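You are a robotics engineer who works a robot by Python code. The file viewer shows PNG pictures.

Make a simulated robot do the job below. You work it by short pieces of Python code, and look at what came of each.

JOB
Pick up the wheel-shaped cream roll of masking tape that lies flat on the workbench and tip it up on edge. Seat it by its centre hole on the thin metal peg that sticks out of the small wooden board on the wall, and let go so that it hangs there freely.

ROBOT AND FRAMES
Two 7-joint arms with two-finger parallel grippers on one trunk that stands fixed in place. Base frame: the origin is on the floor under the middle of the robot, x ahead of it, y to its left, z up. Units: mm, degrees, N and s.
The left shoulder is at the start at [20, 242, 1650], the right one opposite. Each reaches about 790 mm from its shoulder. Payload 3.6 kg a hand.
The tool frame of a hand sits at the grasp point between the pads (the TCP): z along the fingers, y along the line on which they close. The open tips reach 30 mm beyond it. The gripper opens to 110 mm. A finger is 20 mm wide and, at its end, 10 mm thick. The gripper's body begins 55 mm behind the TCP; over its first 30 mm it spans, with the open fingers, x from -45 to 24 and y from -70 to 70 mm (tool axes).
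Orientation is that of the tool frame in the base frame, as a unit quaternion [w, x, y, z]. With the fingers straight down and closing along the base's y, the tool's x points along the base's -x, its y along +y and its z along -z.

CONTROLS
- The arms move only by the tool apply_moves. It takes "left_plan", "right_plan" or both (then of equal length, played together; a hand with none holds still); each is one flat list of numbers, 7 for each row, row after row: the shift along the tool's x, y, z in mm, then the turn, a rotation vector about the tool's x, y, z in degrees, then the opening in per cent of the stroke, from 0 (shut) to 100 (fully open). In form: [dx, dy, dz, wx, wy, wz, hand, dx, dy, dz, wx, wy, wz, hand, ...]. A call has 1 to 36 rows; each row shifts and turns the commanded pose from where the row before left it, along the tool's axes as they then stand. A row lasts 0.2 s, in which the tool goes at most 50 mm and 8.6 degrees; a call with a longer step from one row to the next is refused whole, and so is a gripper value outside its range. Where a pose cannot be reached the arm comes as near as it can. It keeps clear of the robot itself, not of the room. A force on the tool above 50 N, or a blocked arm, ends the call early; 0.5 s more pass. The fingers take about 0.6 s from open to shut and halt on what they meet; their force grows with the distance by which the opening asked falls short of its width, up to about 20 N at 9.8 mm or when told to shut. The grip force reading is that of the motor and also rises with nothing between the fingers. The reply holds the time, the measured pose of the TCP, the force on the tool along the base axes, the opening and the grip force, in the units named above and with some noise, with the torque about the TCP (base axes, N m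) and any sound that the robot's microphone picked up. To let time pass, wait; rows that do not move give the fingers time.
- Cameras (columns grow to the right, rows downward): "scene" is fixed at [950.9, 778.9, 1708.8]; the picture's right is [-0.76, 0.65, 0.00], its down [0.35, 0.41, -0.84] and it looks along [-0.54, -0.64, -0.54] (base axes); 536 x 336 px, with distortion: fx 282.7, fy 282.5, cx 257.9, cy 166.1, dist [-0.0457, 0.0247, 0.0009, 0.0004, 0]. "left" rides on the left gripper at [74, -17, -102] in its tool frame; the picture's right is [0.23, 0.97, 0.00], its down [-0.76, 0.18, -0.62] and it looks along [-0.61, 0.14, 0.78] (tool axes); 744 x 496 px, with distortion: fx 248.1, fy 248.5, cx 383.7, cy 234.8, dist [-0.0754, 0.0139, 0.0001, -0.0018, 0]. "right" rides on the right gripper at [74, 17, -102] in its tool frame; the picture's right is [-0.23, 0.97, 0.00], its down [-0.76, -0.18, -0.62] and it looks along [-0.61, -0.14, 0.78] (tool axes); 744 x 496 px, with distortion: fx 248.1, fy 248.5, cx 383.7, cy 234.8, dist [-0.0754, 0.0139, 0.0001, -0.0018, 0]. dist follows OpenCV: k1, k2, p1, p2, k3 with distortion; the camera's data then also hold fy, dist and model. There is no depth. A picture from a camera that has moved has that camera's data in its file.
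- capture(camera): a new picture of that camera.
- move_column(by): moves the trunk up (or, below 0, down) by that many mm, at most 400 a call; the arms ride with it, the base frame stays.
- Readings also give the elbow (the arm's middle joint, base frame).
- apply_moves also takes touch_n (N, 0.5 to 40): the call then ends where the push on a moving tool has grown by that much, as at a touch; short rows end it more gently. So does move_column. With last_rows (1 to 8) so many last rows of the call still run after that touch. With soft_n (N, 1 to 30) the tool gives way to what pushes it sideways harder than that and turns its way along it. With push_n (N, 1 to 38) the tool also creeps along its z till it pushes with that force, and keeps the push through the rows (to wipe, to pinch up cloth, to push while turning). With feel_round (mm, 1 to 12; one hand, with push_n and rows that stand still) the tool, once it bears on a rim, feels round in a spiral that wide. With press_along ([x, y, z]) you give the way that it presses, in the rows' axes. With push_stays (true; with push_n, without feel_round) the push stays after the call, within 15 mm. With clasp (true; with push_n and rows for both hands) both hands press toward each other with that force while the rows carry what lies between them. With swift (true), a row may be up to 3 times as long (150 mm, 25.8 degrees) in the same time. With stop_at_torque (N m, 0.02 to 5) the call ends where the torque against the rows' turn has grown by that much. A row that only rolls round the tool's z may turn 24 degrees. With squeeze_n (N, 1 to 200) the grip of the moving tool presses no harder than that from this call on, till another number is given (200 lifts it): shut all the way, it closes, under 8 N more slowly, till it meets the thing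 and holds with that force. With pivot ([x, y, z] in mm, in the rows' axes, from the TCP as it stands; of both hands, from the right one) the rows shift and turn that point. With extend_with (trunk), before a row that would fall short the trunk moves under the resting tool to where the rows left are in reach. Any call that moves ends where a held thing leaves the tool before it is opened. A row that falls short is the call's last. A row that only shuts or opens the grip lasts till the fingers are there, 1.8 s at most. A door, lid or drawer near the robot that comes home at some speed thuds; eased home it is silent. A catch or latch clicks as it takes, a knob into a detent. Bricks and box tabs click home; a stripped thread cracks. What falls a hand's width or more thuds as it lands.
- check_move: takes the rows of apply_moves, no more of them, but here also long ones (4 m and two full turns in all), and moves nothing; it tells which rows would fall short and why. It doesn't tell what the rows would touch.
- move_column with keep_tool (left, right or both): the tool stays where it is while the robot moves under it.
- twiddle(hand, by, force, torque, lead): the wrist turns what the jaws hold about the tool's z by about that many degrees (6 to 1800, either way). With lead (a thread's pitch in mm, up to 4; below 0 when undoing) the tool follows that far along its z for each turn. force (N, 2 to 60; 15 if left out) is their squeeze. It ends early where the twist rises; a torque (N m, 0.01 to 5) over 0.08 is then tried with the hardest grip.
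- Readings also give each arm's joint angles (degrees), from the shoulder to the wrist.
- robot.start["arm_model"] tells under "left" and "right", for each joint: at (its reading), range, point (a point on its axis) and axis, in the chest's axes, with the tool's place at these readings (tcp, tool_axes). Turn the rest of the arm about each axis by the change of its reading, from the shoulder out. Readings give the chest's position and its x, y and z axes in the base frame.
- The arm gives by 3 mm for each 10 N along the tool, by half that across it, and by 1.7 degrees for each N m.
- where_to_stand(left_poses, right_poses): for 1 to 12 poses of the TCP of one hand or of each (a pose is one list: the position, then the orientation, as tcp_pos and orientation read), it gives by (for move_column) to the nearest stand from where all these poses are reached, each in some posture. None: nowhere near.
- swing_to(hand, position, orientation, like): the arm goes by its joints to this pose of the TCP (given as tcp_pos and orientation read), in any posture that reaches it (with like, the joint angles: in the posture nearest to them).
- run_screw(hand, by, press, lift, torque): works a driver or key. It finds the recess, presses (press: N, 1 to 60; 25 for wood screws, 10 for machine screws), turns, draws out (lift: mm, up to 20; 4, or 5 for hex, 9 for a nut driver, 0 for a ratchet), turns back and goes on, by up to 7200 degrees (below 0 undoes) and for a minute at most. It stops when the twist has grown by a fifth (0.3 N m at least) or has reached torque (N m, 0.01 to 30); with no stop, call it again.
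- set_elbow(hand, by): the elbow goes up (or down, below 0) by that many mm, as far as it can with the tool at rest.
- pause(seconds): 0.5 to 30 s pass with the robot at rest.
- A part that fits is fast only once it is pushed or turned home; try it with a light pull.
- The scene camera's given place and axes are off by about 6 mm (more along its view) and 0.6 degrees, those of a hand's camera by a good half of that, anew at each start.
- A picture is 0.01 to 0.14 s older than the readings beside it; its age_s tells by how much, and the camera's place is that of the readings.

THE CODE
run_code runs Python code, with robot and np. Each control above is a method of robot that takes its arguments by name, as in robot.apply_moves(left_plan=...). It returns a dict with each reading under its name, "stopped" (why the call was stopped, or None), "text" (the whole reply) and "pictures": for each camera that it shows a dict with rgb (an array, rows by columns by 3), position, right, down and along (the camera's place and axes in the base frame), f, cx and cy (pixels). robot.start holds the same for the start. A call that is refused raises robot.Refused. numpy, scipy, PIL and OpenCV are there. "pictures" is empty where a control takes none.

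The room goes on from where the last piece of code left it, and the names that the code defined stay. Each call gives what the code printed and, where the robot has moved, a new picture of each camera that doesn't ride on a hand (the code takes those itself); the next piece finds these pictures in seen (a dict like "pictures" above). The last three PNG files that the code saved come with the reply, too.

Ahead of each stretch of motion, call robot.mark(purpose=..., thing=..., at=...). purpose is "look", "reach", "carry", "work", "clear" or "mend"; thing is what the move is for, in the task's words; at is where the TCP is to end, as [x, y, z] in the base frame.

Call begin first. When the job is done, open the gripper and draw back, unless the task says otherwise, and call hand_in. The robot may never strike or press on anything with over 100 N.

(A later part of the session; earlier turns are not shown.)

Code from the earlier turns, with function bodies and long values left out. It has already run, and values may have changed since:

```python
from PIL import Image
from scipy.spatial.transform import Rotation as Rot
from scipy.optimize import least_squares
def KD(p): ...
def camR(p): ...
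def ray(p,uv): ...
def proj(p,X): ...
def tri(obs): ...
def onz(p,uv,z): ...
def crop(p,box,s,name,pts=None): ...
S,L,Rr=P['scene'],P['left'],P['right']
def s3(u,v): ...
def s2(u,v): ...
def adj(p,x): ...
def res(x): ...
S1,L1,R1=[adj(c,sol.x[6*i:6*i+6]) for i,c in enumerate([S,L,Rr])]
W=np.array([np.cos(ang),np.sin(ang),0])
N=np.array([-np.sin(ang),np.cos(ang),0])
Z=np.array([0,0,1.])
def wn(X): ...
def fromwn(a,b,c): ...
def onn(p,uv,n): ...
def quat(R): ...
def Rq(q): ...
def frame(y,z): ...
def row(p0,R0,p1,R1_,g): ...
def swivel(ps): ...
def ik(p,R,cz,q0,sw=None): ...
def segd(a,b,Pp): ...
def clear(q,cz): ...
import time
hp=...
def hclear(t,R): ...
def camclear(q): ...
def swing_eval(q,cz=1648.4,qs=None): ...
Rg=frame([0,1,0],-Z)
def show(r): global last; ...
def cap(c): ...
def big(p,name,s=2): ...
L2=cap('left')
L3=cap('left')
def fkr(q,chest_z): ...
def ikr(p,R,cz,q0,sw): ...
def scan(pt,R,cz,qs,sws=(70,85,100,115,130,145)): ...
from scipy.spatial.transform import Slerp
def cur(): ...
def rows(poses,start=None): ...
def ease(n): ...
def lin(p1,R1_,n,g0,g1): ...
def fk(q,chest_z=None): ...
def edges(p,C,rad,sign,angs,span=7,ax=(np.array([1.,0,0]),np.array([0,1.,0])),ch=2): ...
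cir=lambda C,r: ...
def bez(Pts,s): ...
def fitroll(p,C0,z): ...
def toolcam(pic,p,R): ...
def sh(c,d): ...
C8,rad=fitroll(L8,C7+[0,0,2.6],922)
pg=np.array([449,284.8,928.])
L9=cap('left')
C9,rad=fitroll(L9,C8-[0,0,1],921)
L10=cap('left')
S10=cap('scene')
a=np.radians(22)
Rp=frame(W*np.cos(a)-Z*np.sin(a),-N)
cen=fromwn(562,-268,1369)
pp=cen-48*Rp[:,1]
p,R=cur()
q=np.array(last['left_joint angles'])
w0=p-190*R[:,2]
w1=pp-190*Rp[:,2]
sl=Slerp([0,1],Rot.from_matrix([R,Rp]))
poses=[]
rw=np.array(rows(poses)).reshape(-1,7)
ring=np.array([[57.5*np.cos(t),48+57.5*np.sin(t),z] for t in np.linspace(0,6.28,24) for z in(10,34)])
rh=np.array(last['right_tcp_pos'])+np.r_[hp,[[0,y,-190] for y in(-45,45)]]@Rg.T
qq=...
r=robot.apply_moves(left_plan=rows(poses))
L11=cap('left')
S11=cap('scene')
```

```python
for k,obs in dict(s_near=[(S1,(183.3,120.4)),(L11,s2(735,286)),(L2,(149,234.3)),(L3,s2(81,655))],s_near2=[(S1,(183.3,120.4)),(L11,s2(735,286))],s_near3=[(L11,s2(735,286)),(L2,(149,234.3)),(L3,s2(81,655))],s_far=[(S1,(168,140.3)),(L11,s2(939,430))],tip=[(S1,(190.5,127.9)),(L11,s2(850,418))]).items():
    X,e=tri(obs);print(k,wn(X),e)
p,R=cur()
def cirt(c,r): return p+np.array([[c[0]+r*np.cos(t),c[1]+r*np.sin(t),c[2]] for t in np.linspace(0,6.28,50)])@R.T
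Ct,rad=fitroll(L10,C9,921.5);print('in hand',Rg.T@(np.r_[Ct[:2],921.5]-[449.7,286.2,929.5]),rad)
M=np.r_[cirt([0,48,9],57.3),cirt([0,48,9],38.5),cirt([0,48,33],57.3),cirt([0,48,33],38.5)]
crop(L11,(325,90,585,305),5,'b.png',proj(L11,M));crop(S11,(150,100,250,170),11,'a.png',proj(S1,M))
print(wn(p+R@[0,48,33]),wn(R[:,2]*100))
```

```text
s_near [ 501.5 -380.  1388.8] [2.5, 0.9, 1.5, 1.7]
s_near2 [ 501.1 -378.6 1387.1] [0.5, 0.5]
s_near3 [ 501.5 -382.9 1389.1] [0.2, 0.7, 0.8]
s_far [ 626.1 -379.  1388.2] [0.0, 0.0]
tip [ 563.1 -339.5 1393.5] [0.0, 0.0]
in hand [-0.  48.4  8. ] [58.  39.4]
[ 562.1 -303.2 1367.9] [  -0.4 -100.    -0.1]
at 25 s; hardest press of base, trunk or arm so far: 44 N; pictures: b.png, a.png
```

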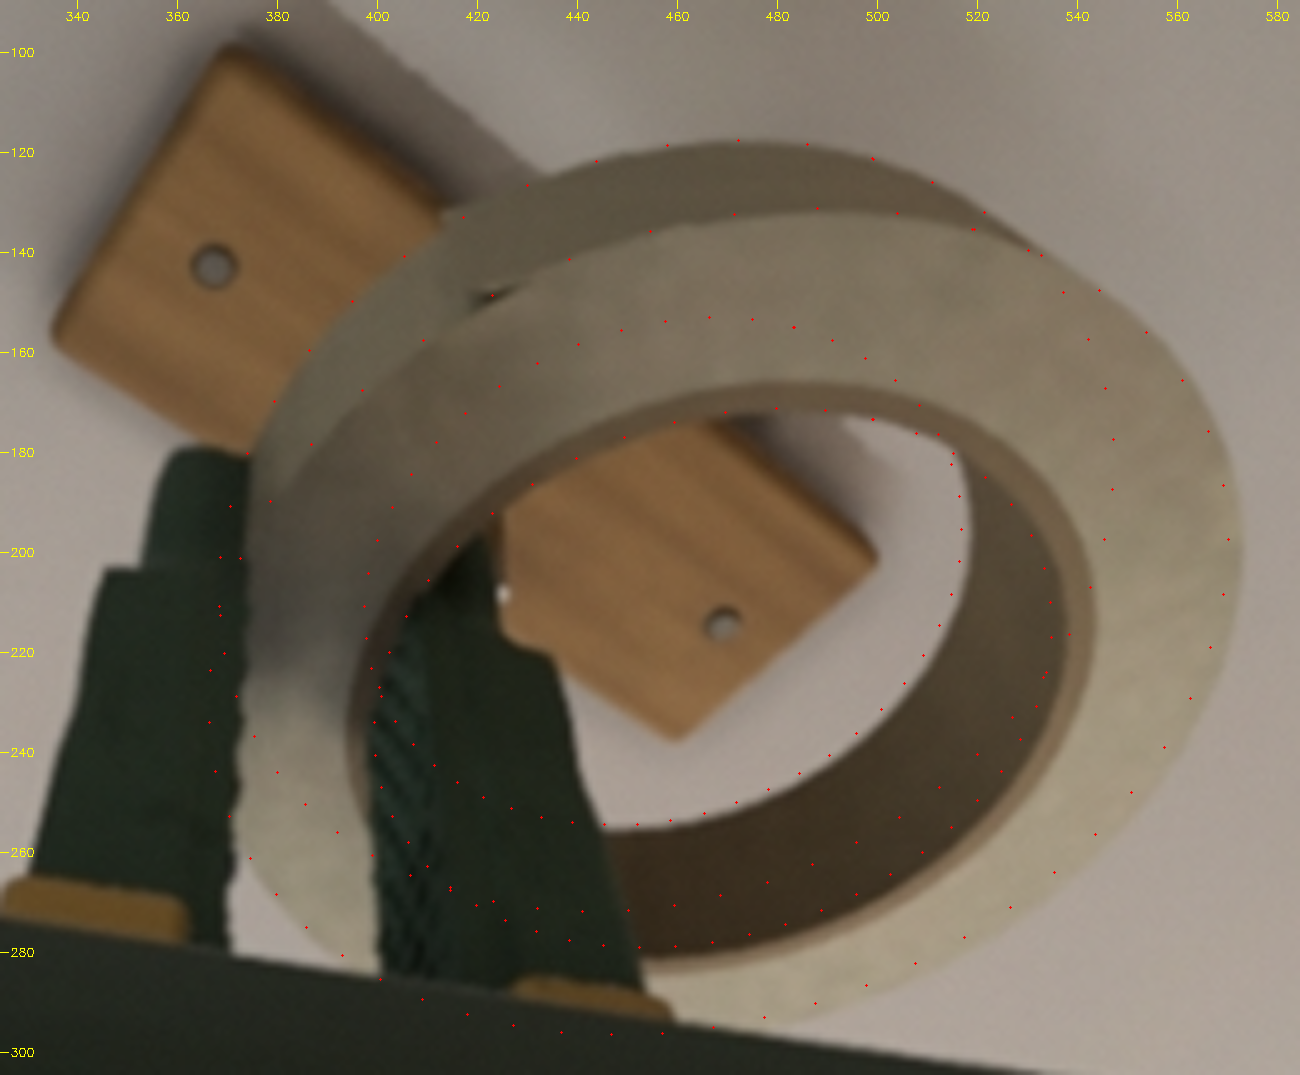

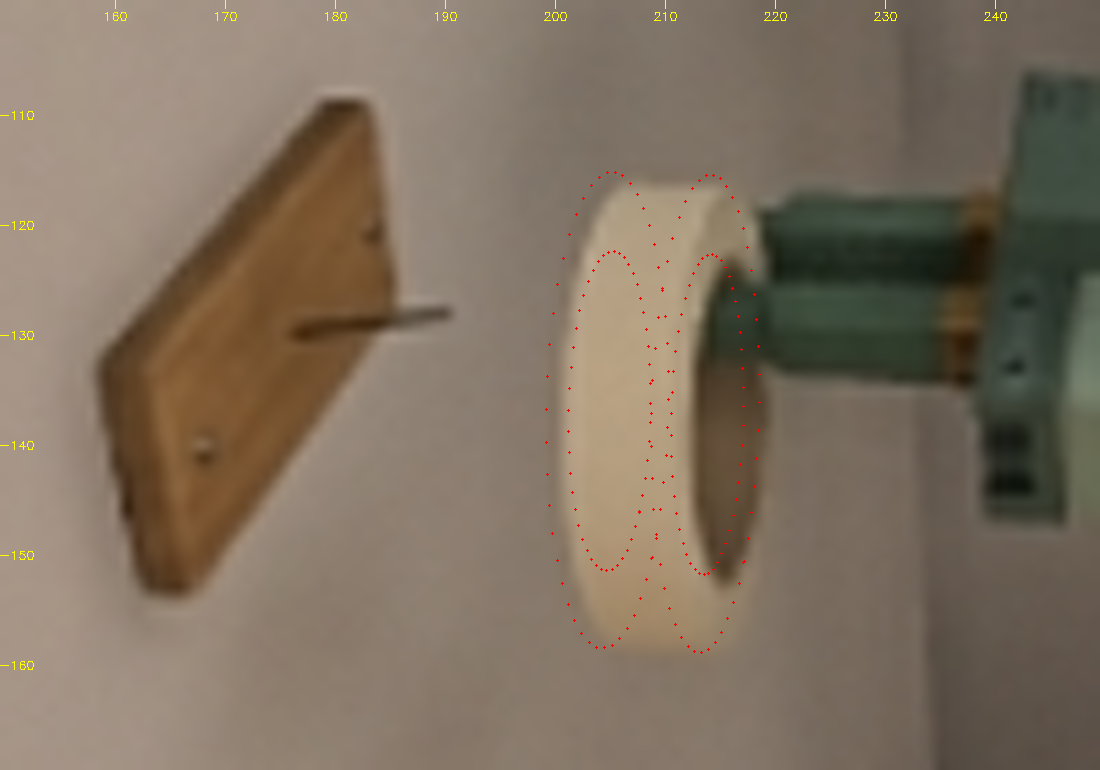

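```python
p,R=cur()
r=robot.apply_moves(left_plan=rows(lin(p-N*70+W*1,R,8,0,0))); show(r)
p,R=cur()
M=np.r_[cirt([0,48,9],57.3),cirt([0,48,9],38.5),cirt([0,48,33],57.3),cirt([0,48,33],38.5)]
peg=np.array([fromwn(563.3,-380,1387)+(fromwn(563.1,-339.5,1393.5)-fromwn(563.3,-380,1387))*s for s in(0,.5,1)])
L12=cap('left');S12=cap('scene')
crop(L12,(305,90,605,305),5,'b.png',proj(L12,np.r_[M,peg]));crop(S12,(145,100,225,170),13,'a.png',proj(S1,np.r_[M,peg]))
```

```text
stopped None t 27.2 tcp [606.6, 123.0, 1385.7] wn [ 517.7 -339.3 1385.7] [0.587, 0.143, 0.693, -0.392]
 q [ 46.4   9.6  -6.3  96.5  77.8 -67.7  15.2] sw 169 fk [ 606.9  123.1 1387.6] lever [214, 177, 162, 192] chest [11.1, 0.3, 1385.2] [0.9996, 0.0, -0.029]
 F [0.3, -0.8, -0.9] T [-0.02, 0.03, -0.02] w 15.3 g 19.4 | right [281.4, 151.0, 1344.1] [266.4, -136.7, 1562.0] [0.2, 0.1, 0.6]
at 27 s; hardest press of base, trunk or arm so far: 44 N; pictures: scene, b.png, a.png
```

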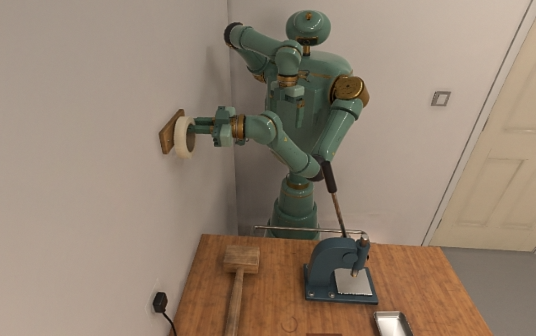

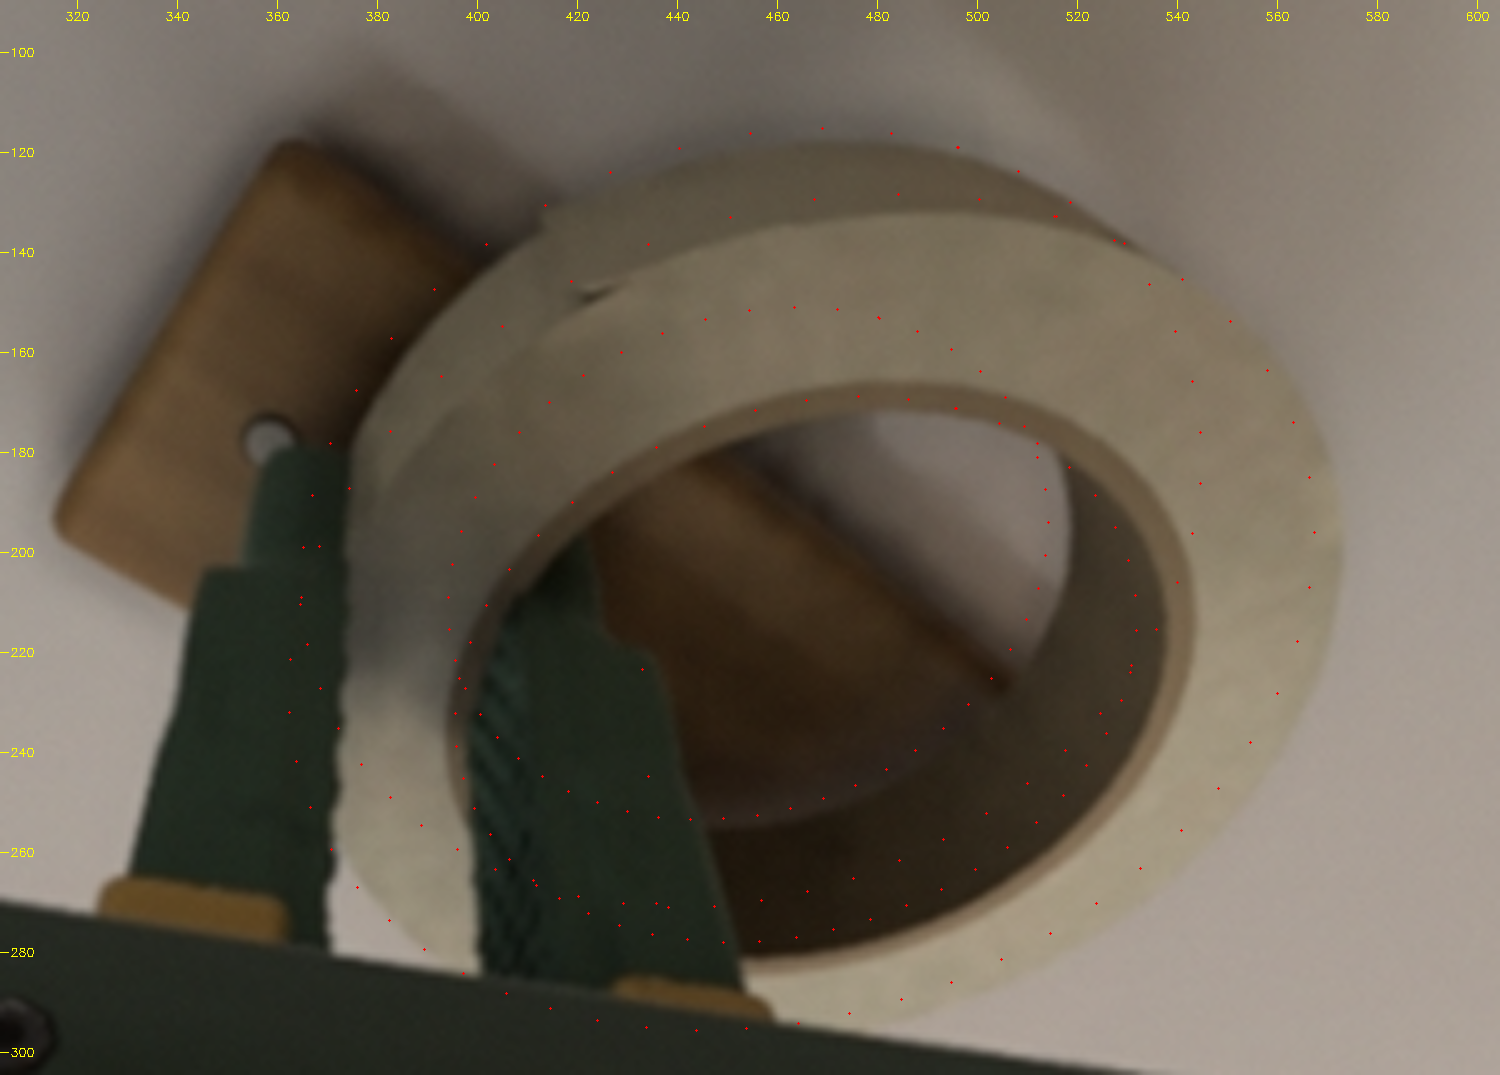

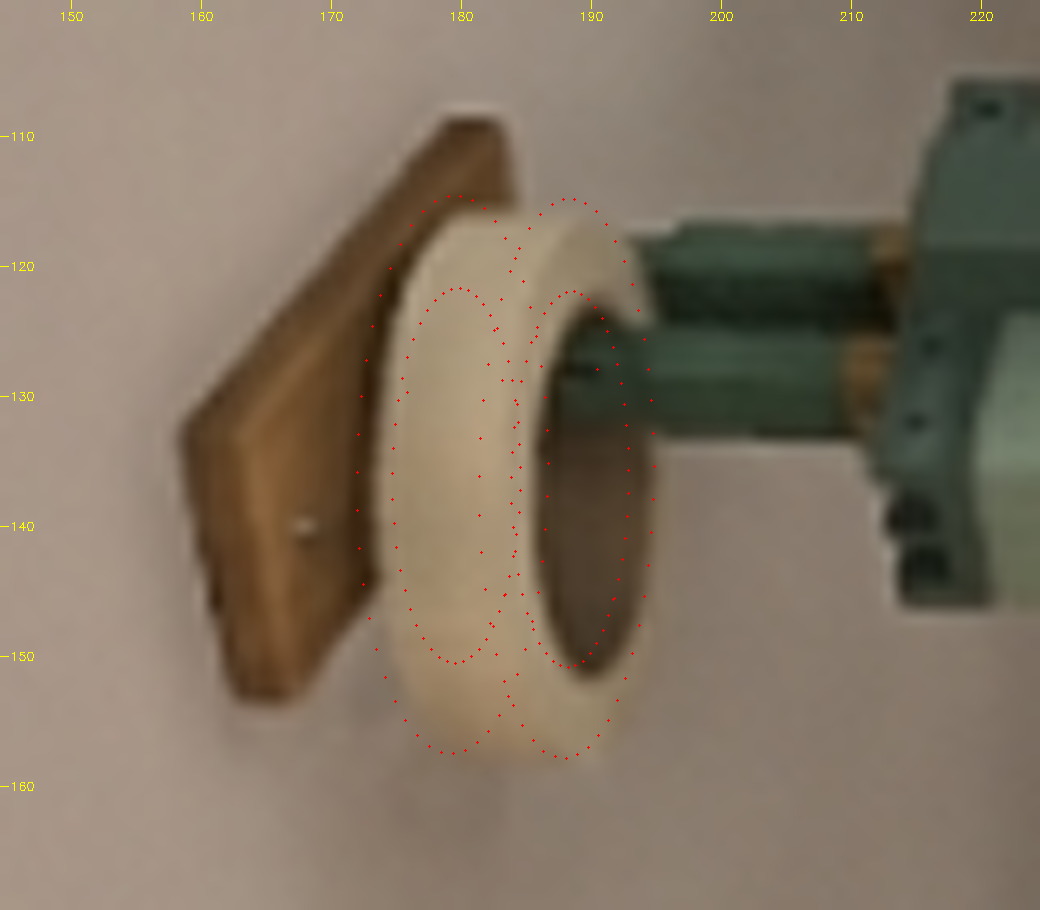

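```python
p,R=cur()
steps=[(2,.5),(4.2,2),(5.8,4),(6.5,6),(6.5,7.5),(6.5,9),(6.5,10),(6.5,11),(6.5,12),(6.5,13),(6.5,14),(6.5,15)]
r=robot.apply_moves(left_plan=rows([(p-N*a_-Z*b_,R,0) for a_,b_ in steps]),touch_n=1.8); show(r); print(r['text'][-420:])
p,R=cur()
M=np.r_[cirt([0,48,9],57.3),cirt([0,48,9],38.5),cirt([0,48,33],57.3),cirt([0,48,33],38.5)]
L13=cap('left');S13=cap('scene')
crop(L13,(305,90,605,305),4,'b.png',proj(L13,peg));crop(S13,(145,100,225,170),13,'a.png');print(wn(p+R@[0,48,33]))
```

```text
stopped stopped in row 10 (left hand): the force on the tool changed by as much as was asked; the commanded pose now lies on the row's line, as far along as the tool got t 29.7 tcp [613.0, 118.3, 1375.7] wn [ 518.9 -347.1 1375.7] [0.587, 0.143, 0.693, -0.392]
 q [ 45.7   8.8  -6.6  95.1  77.4 -66.1  12.8] sw 169 fk [ 611.9  118.3 1376.7] lever [219, 182, 168, 195] chest [11.1, 0.4, 1385.2] [0.9996, 0.0, -0.029]
 F [-0.1, 0.4, -0.7] T [-0.03, 0.01, 0.01] w 15.3 g 20.5 | right [281.4, 151.1, 1344.1] [266.4, -136.7, 1562.0] [-0.4, -0.3, 0.3]
 tool's z of: [190.0, -170.0]
trunk travel left (down, up): [-498.0, 265.0]
chest position: [11.1, 0.4, 1385.2]
chest axes: [[0.9996, 0.0, -0.029], [0.0, 1.0, -0.0002], [0.029, 0.0002, 0.9996]]
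hardest press of base, trunk or arm so far: 44 N
stops so far: 1
stopped in row 10 (left hand): the force on the tool changed by as much as was asked; the commanded pose now lies on the row's line, as far along as the tool got
[ 563.4 -380.1 1357.6]
at 30 s; hardest press of base, trunk or arm so far: 44 N; pictures: scene, b.png, a.png
```

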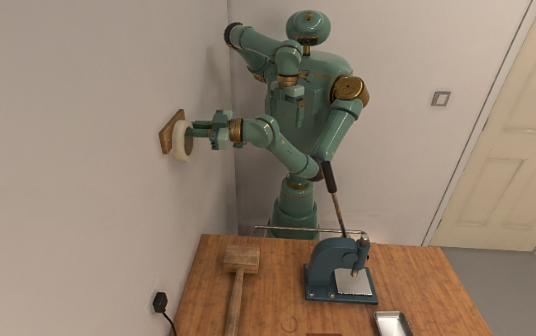

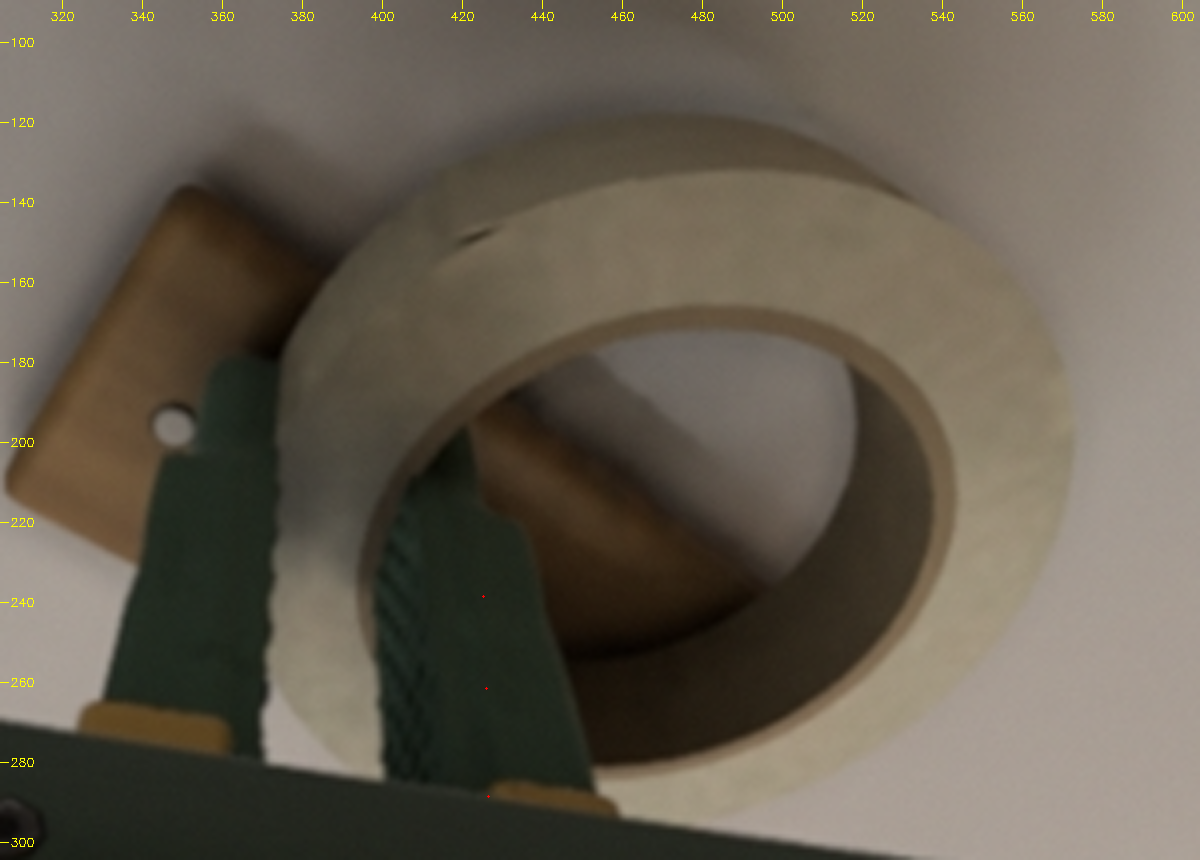

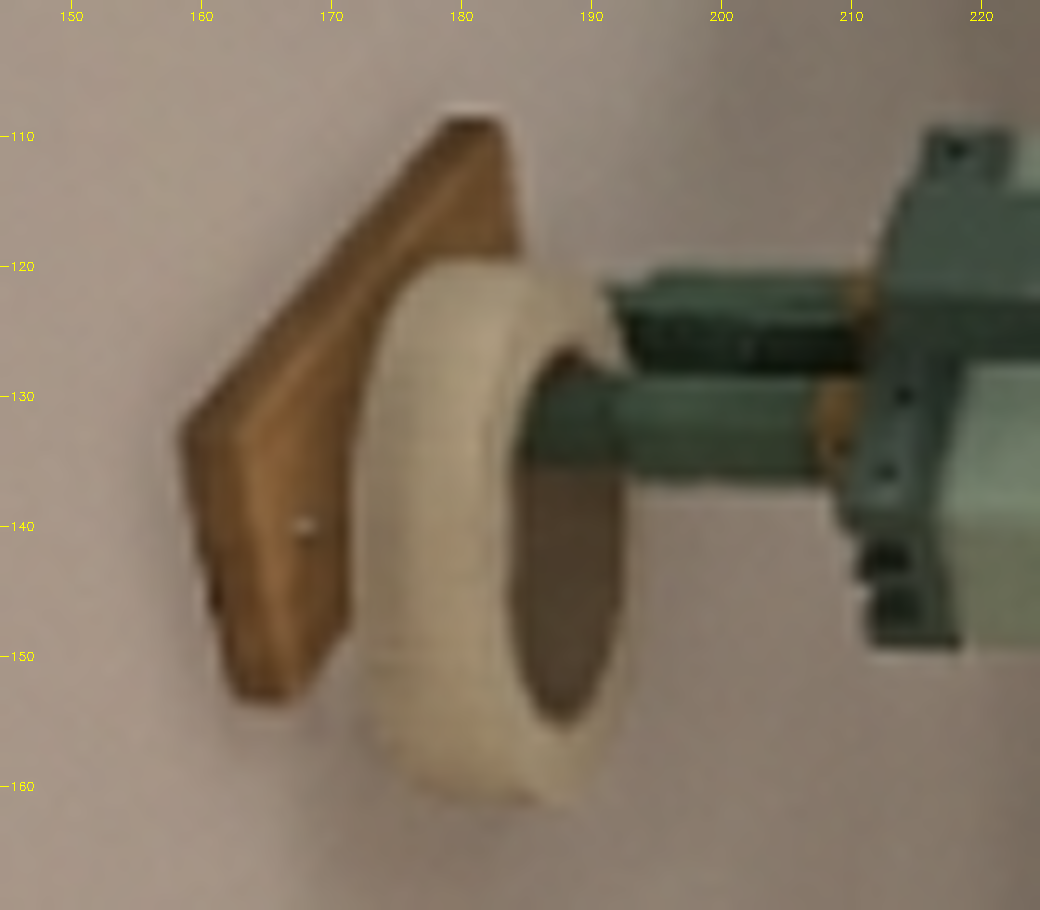

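```python
p,R=cur();pe=p+N*100-W*10
q=np.array(last['left_joint angles']);print(scan(pe,R,0,q,(140,165,180)))
robot.mark(purpose='clear',thing='roll of masking tape',at=[float(v) for v in pe])
r=robot.apply_moves(left_plan=[0,0,0,0,0,0,20, 0,0,0,0,0,0,38]); show(r)
L14=cap('left');crop(L14,(285,90,605,305),3,'c.png')
if r['stopped'] is None:
    p,R=cur()
    r=robot.apply_moves(left_plan=rows([(bez([p,p+N*40,p+N*70,pe],s),R,38) for s in ease(9)])); show(r); print(r['text'][-300:])
L15=cap('left');S15=cap('scene');big(L15,'b.png');crop(S15,(145,100,245,180),11,'a.png')
```

```text
[(102, 0.8), (117, 1.09), (123, 1.34)]
stopped None t 30.9 tcp [612.8, 118.5, 1375.7] wn [ 518.9 -346.8 1375.7] [0.587, 0.142, 0.694, -0.392]
 q [ 45.7   8.9  -6.6  95.1  77.4 -66.1  13. ] sw 169 fk [ 612.   119.  1376.6] lever [219, 182, 167, 194] chest [11.0, 0.4, 1385.2] [0.9996, 0.0, -0.0289]
 F [-0.9, -0.5, 0.6] T [0.0, 0.03, 0.0] w 41.6 g 0.1 | right [281.3, 151.1, 1344.1] [266.4, -136.7, 1562.0] [-0.5, 0.2, 0.3]
stopped None t 33.1 tcp [533.0, 182.4, 1375.0] wn [ 507.2 -245.3 1375. ] [0.587, 0.142, 0.694, -0.392]
 q [ 35.   19.8   0.1 113.6  86.4 -71.7  21.8] sw 164 fk [ 534.1  182.7 1376.7] lever [210, 156, 117, 125] chest [11.0, 0.4, 1385.3] [0.9996, 0.0, -0.0289]
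 F [-0.6, 1.1, 0.2] T [-0.01, 0.02, -0.02] w 41.6 g 0.1 | right [281.3, 151.1, 1344.1] [266.4, -136.7, 1562.0] [-0.6, 0.3, -0.5]
62.0]
left joints allow a turn about the tool's z of: [190.0, -150.0]
trunk travel left (down, up): [-498.0, 265.0]
chest position: [11.0, 0.4, 1385.3]
chest axes: [[0.9996, 0.0, -0.0289], [0.0, 1.0, -0.0002], [0.0289, 0.0002, 0.9996]]
hardest press of base, trunk or arm so far: 44 N
stops so far: 1
at 33 s; hardest press of base, trunk or arm so far: 44 N; pictures: scene, c.png, b.png, a.png
```

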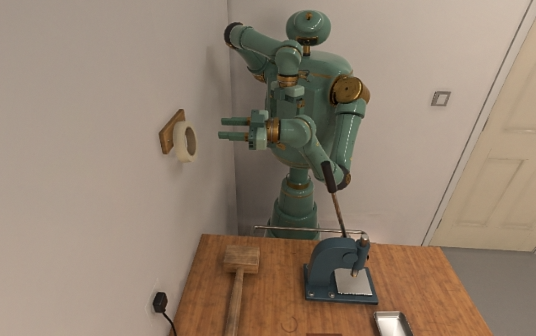

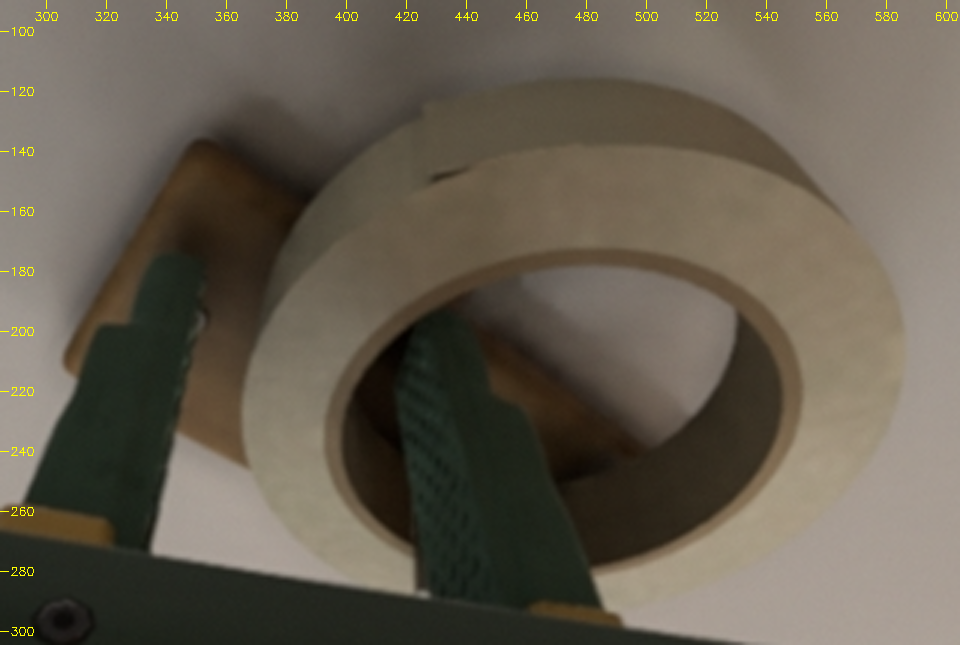

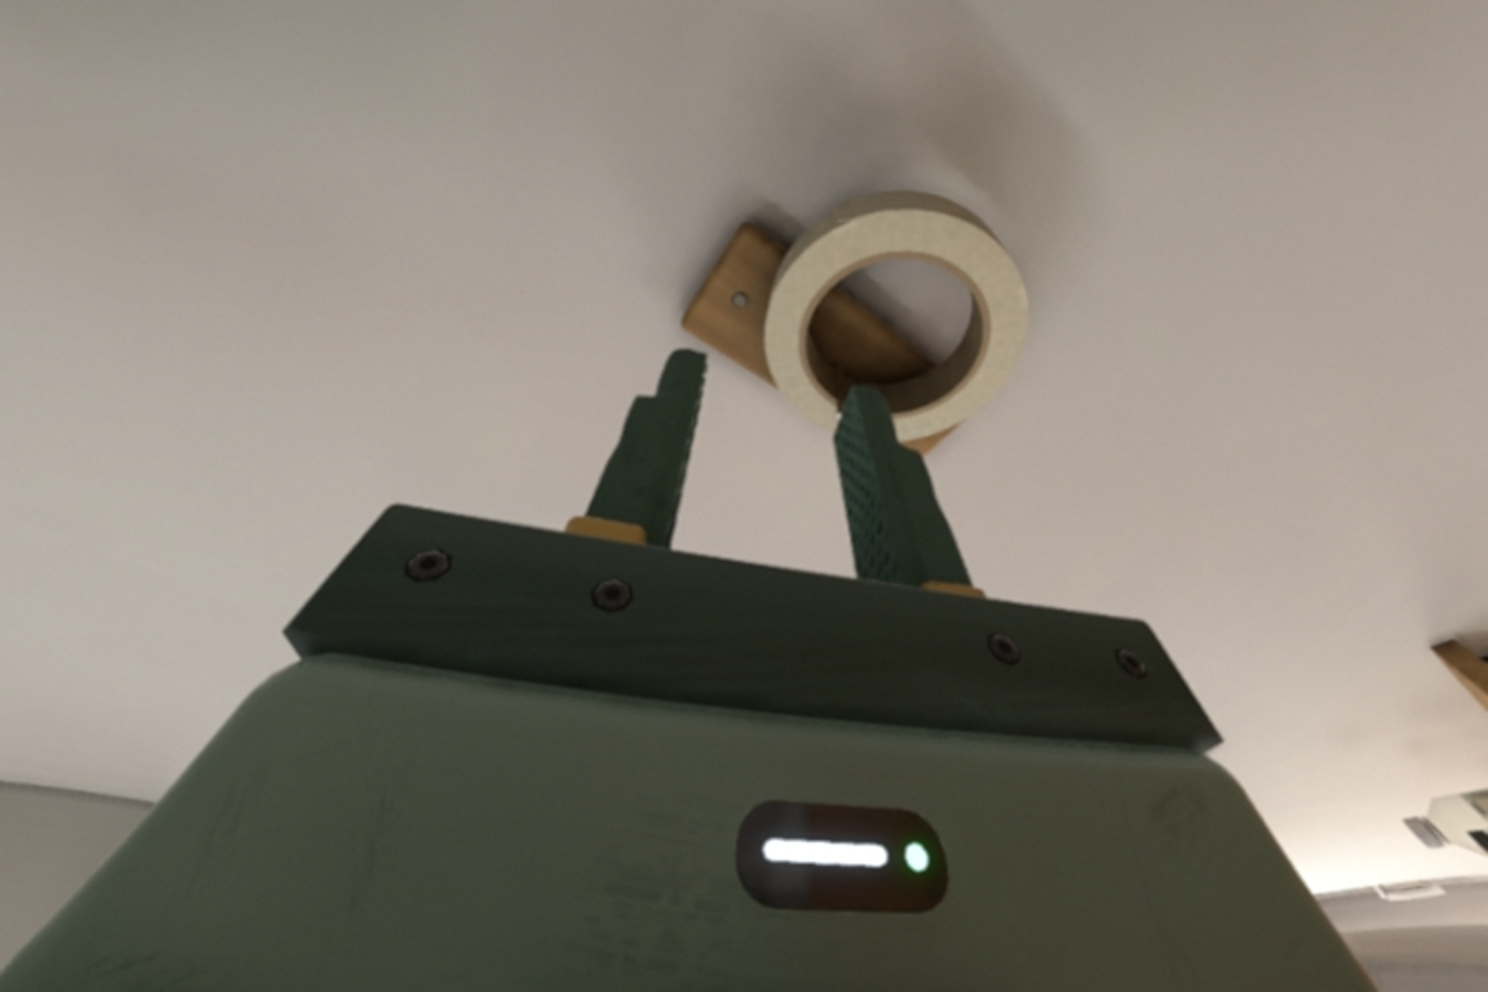

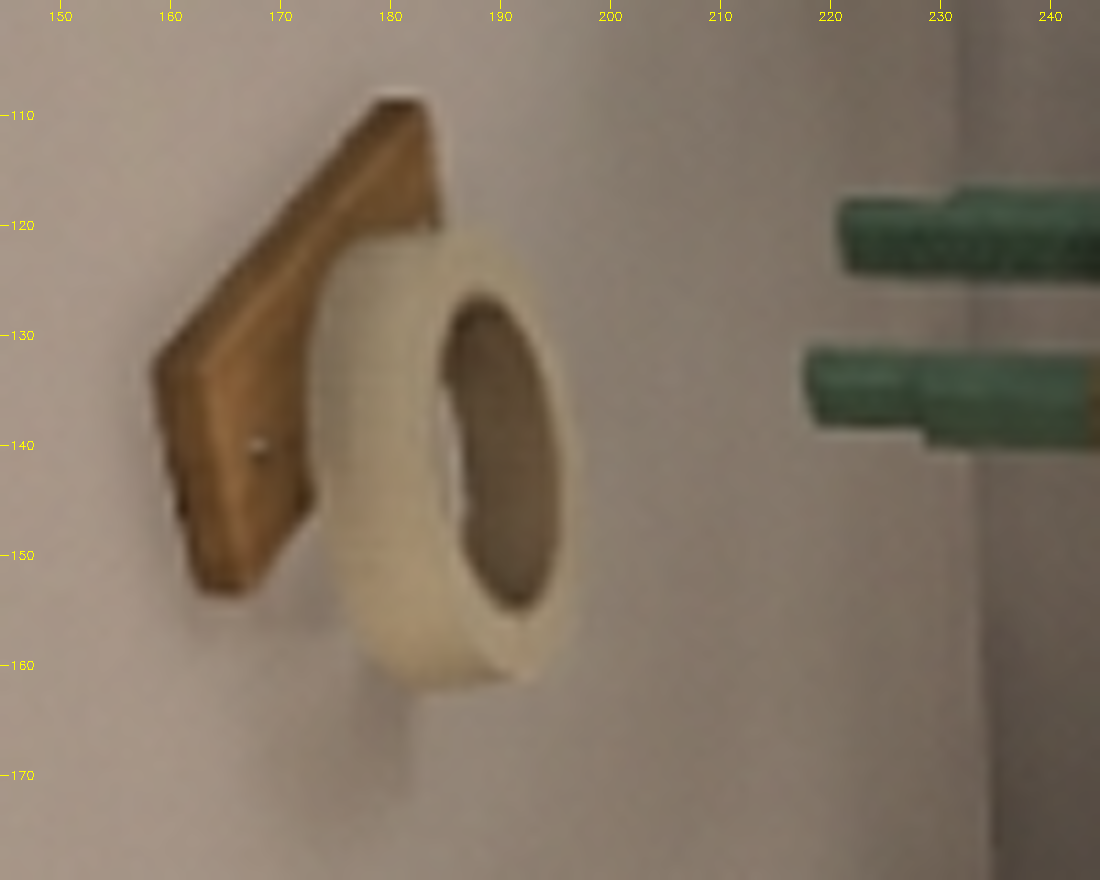

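```python
time.sleep(1.5)
L16=cap('left');S16=cap('scene')
def fith(p):
    c=fromwn(563,-347,1356)
    for it in range(3):
        A=np.array([wn(onn(p,uv,-347))[[0,2]] for uv in edges(p,c,39,1,np.arange(-20,200,8),ax=(W,Z),ch=1)])
        s=least_squares(lambda x:np.linalg.norm(A-x[:2],axis=1)-x[2],[563,1356,39],loss='cauchy');c=fromwn(s.x[0],-347,s.x[1])
    return s.x
print(fith(L15),fith(L16))
crop(L16,(335,85,525,235),6,'b.png')
Image.fromarray(np.hstack([S['rgb'][140:,130:450],S16['rgb'][140:,130:450]])).resize((1600,490),Image.BICUBIC).save('a.png')
```

```text
[ 561.4 1353.1   38.6] [ 561.2 1352.4   39. ]
at 33 s; hardest press of base, trunk or arm so far: 44 N; pictures: b.png, a.png
```

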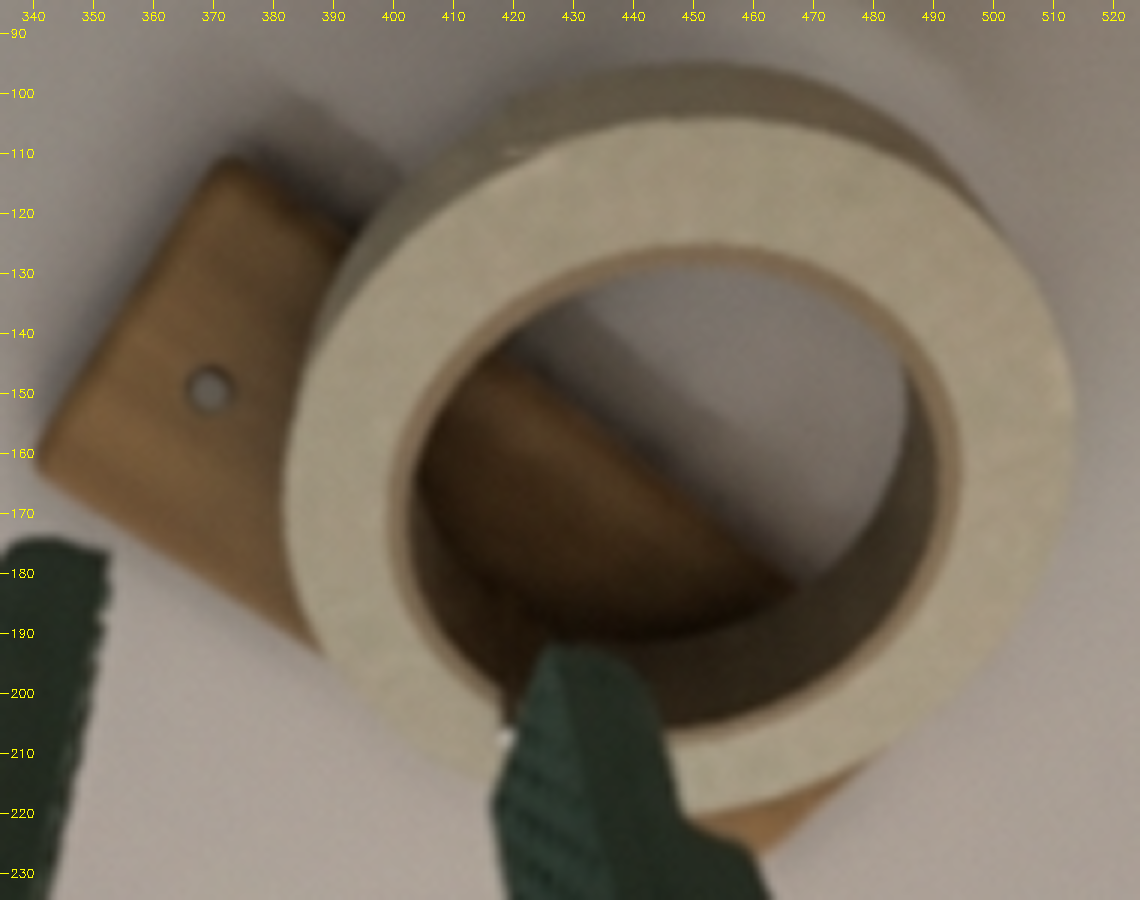

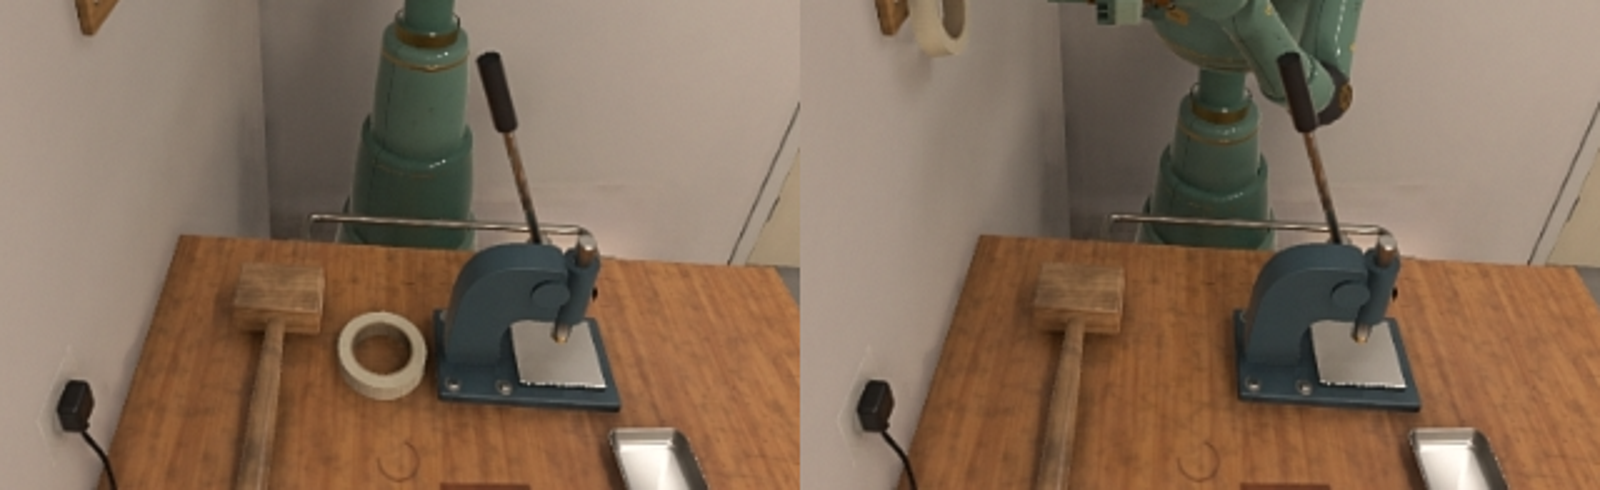

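Request:
hand_in()

```text
Handed in.
```

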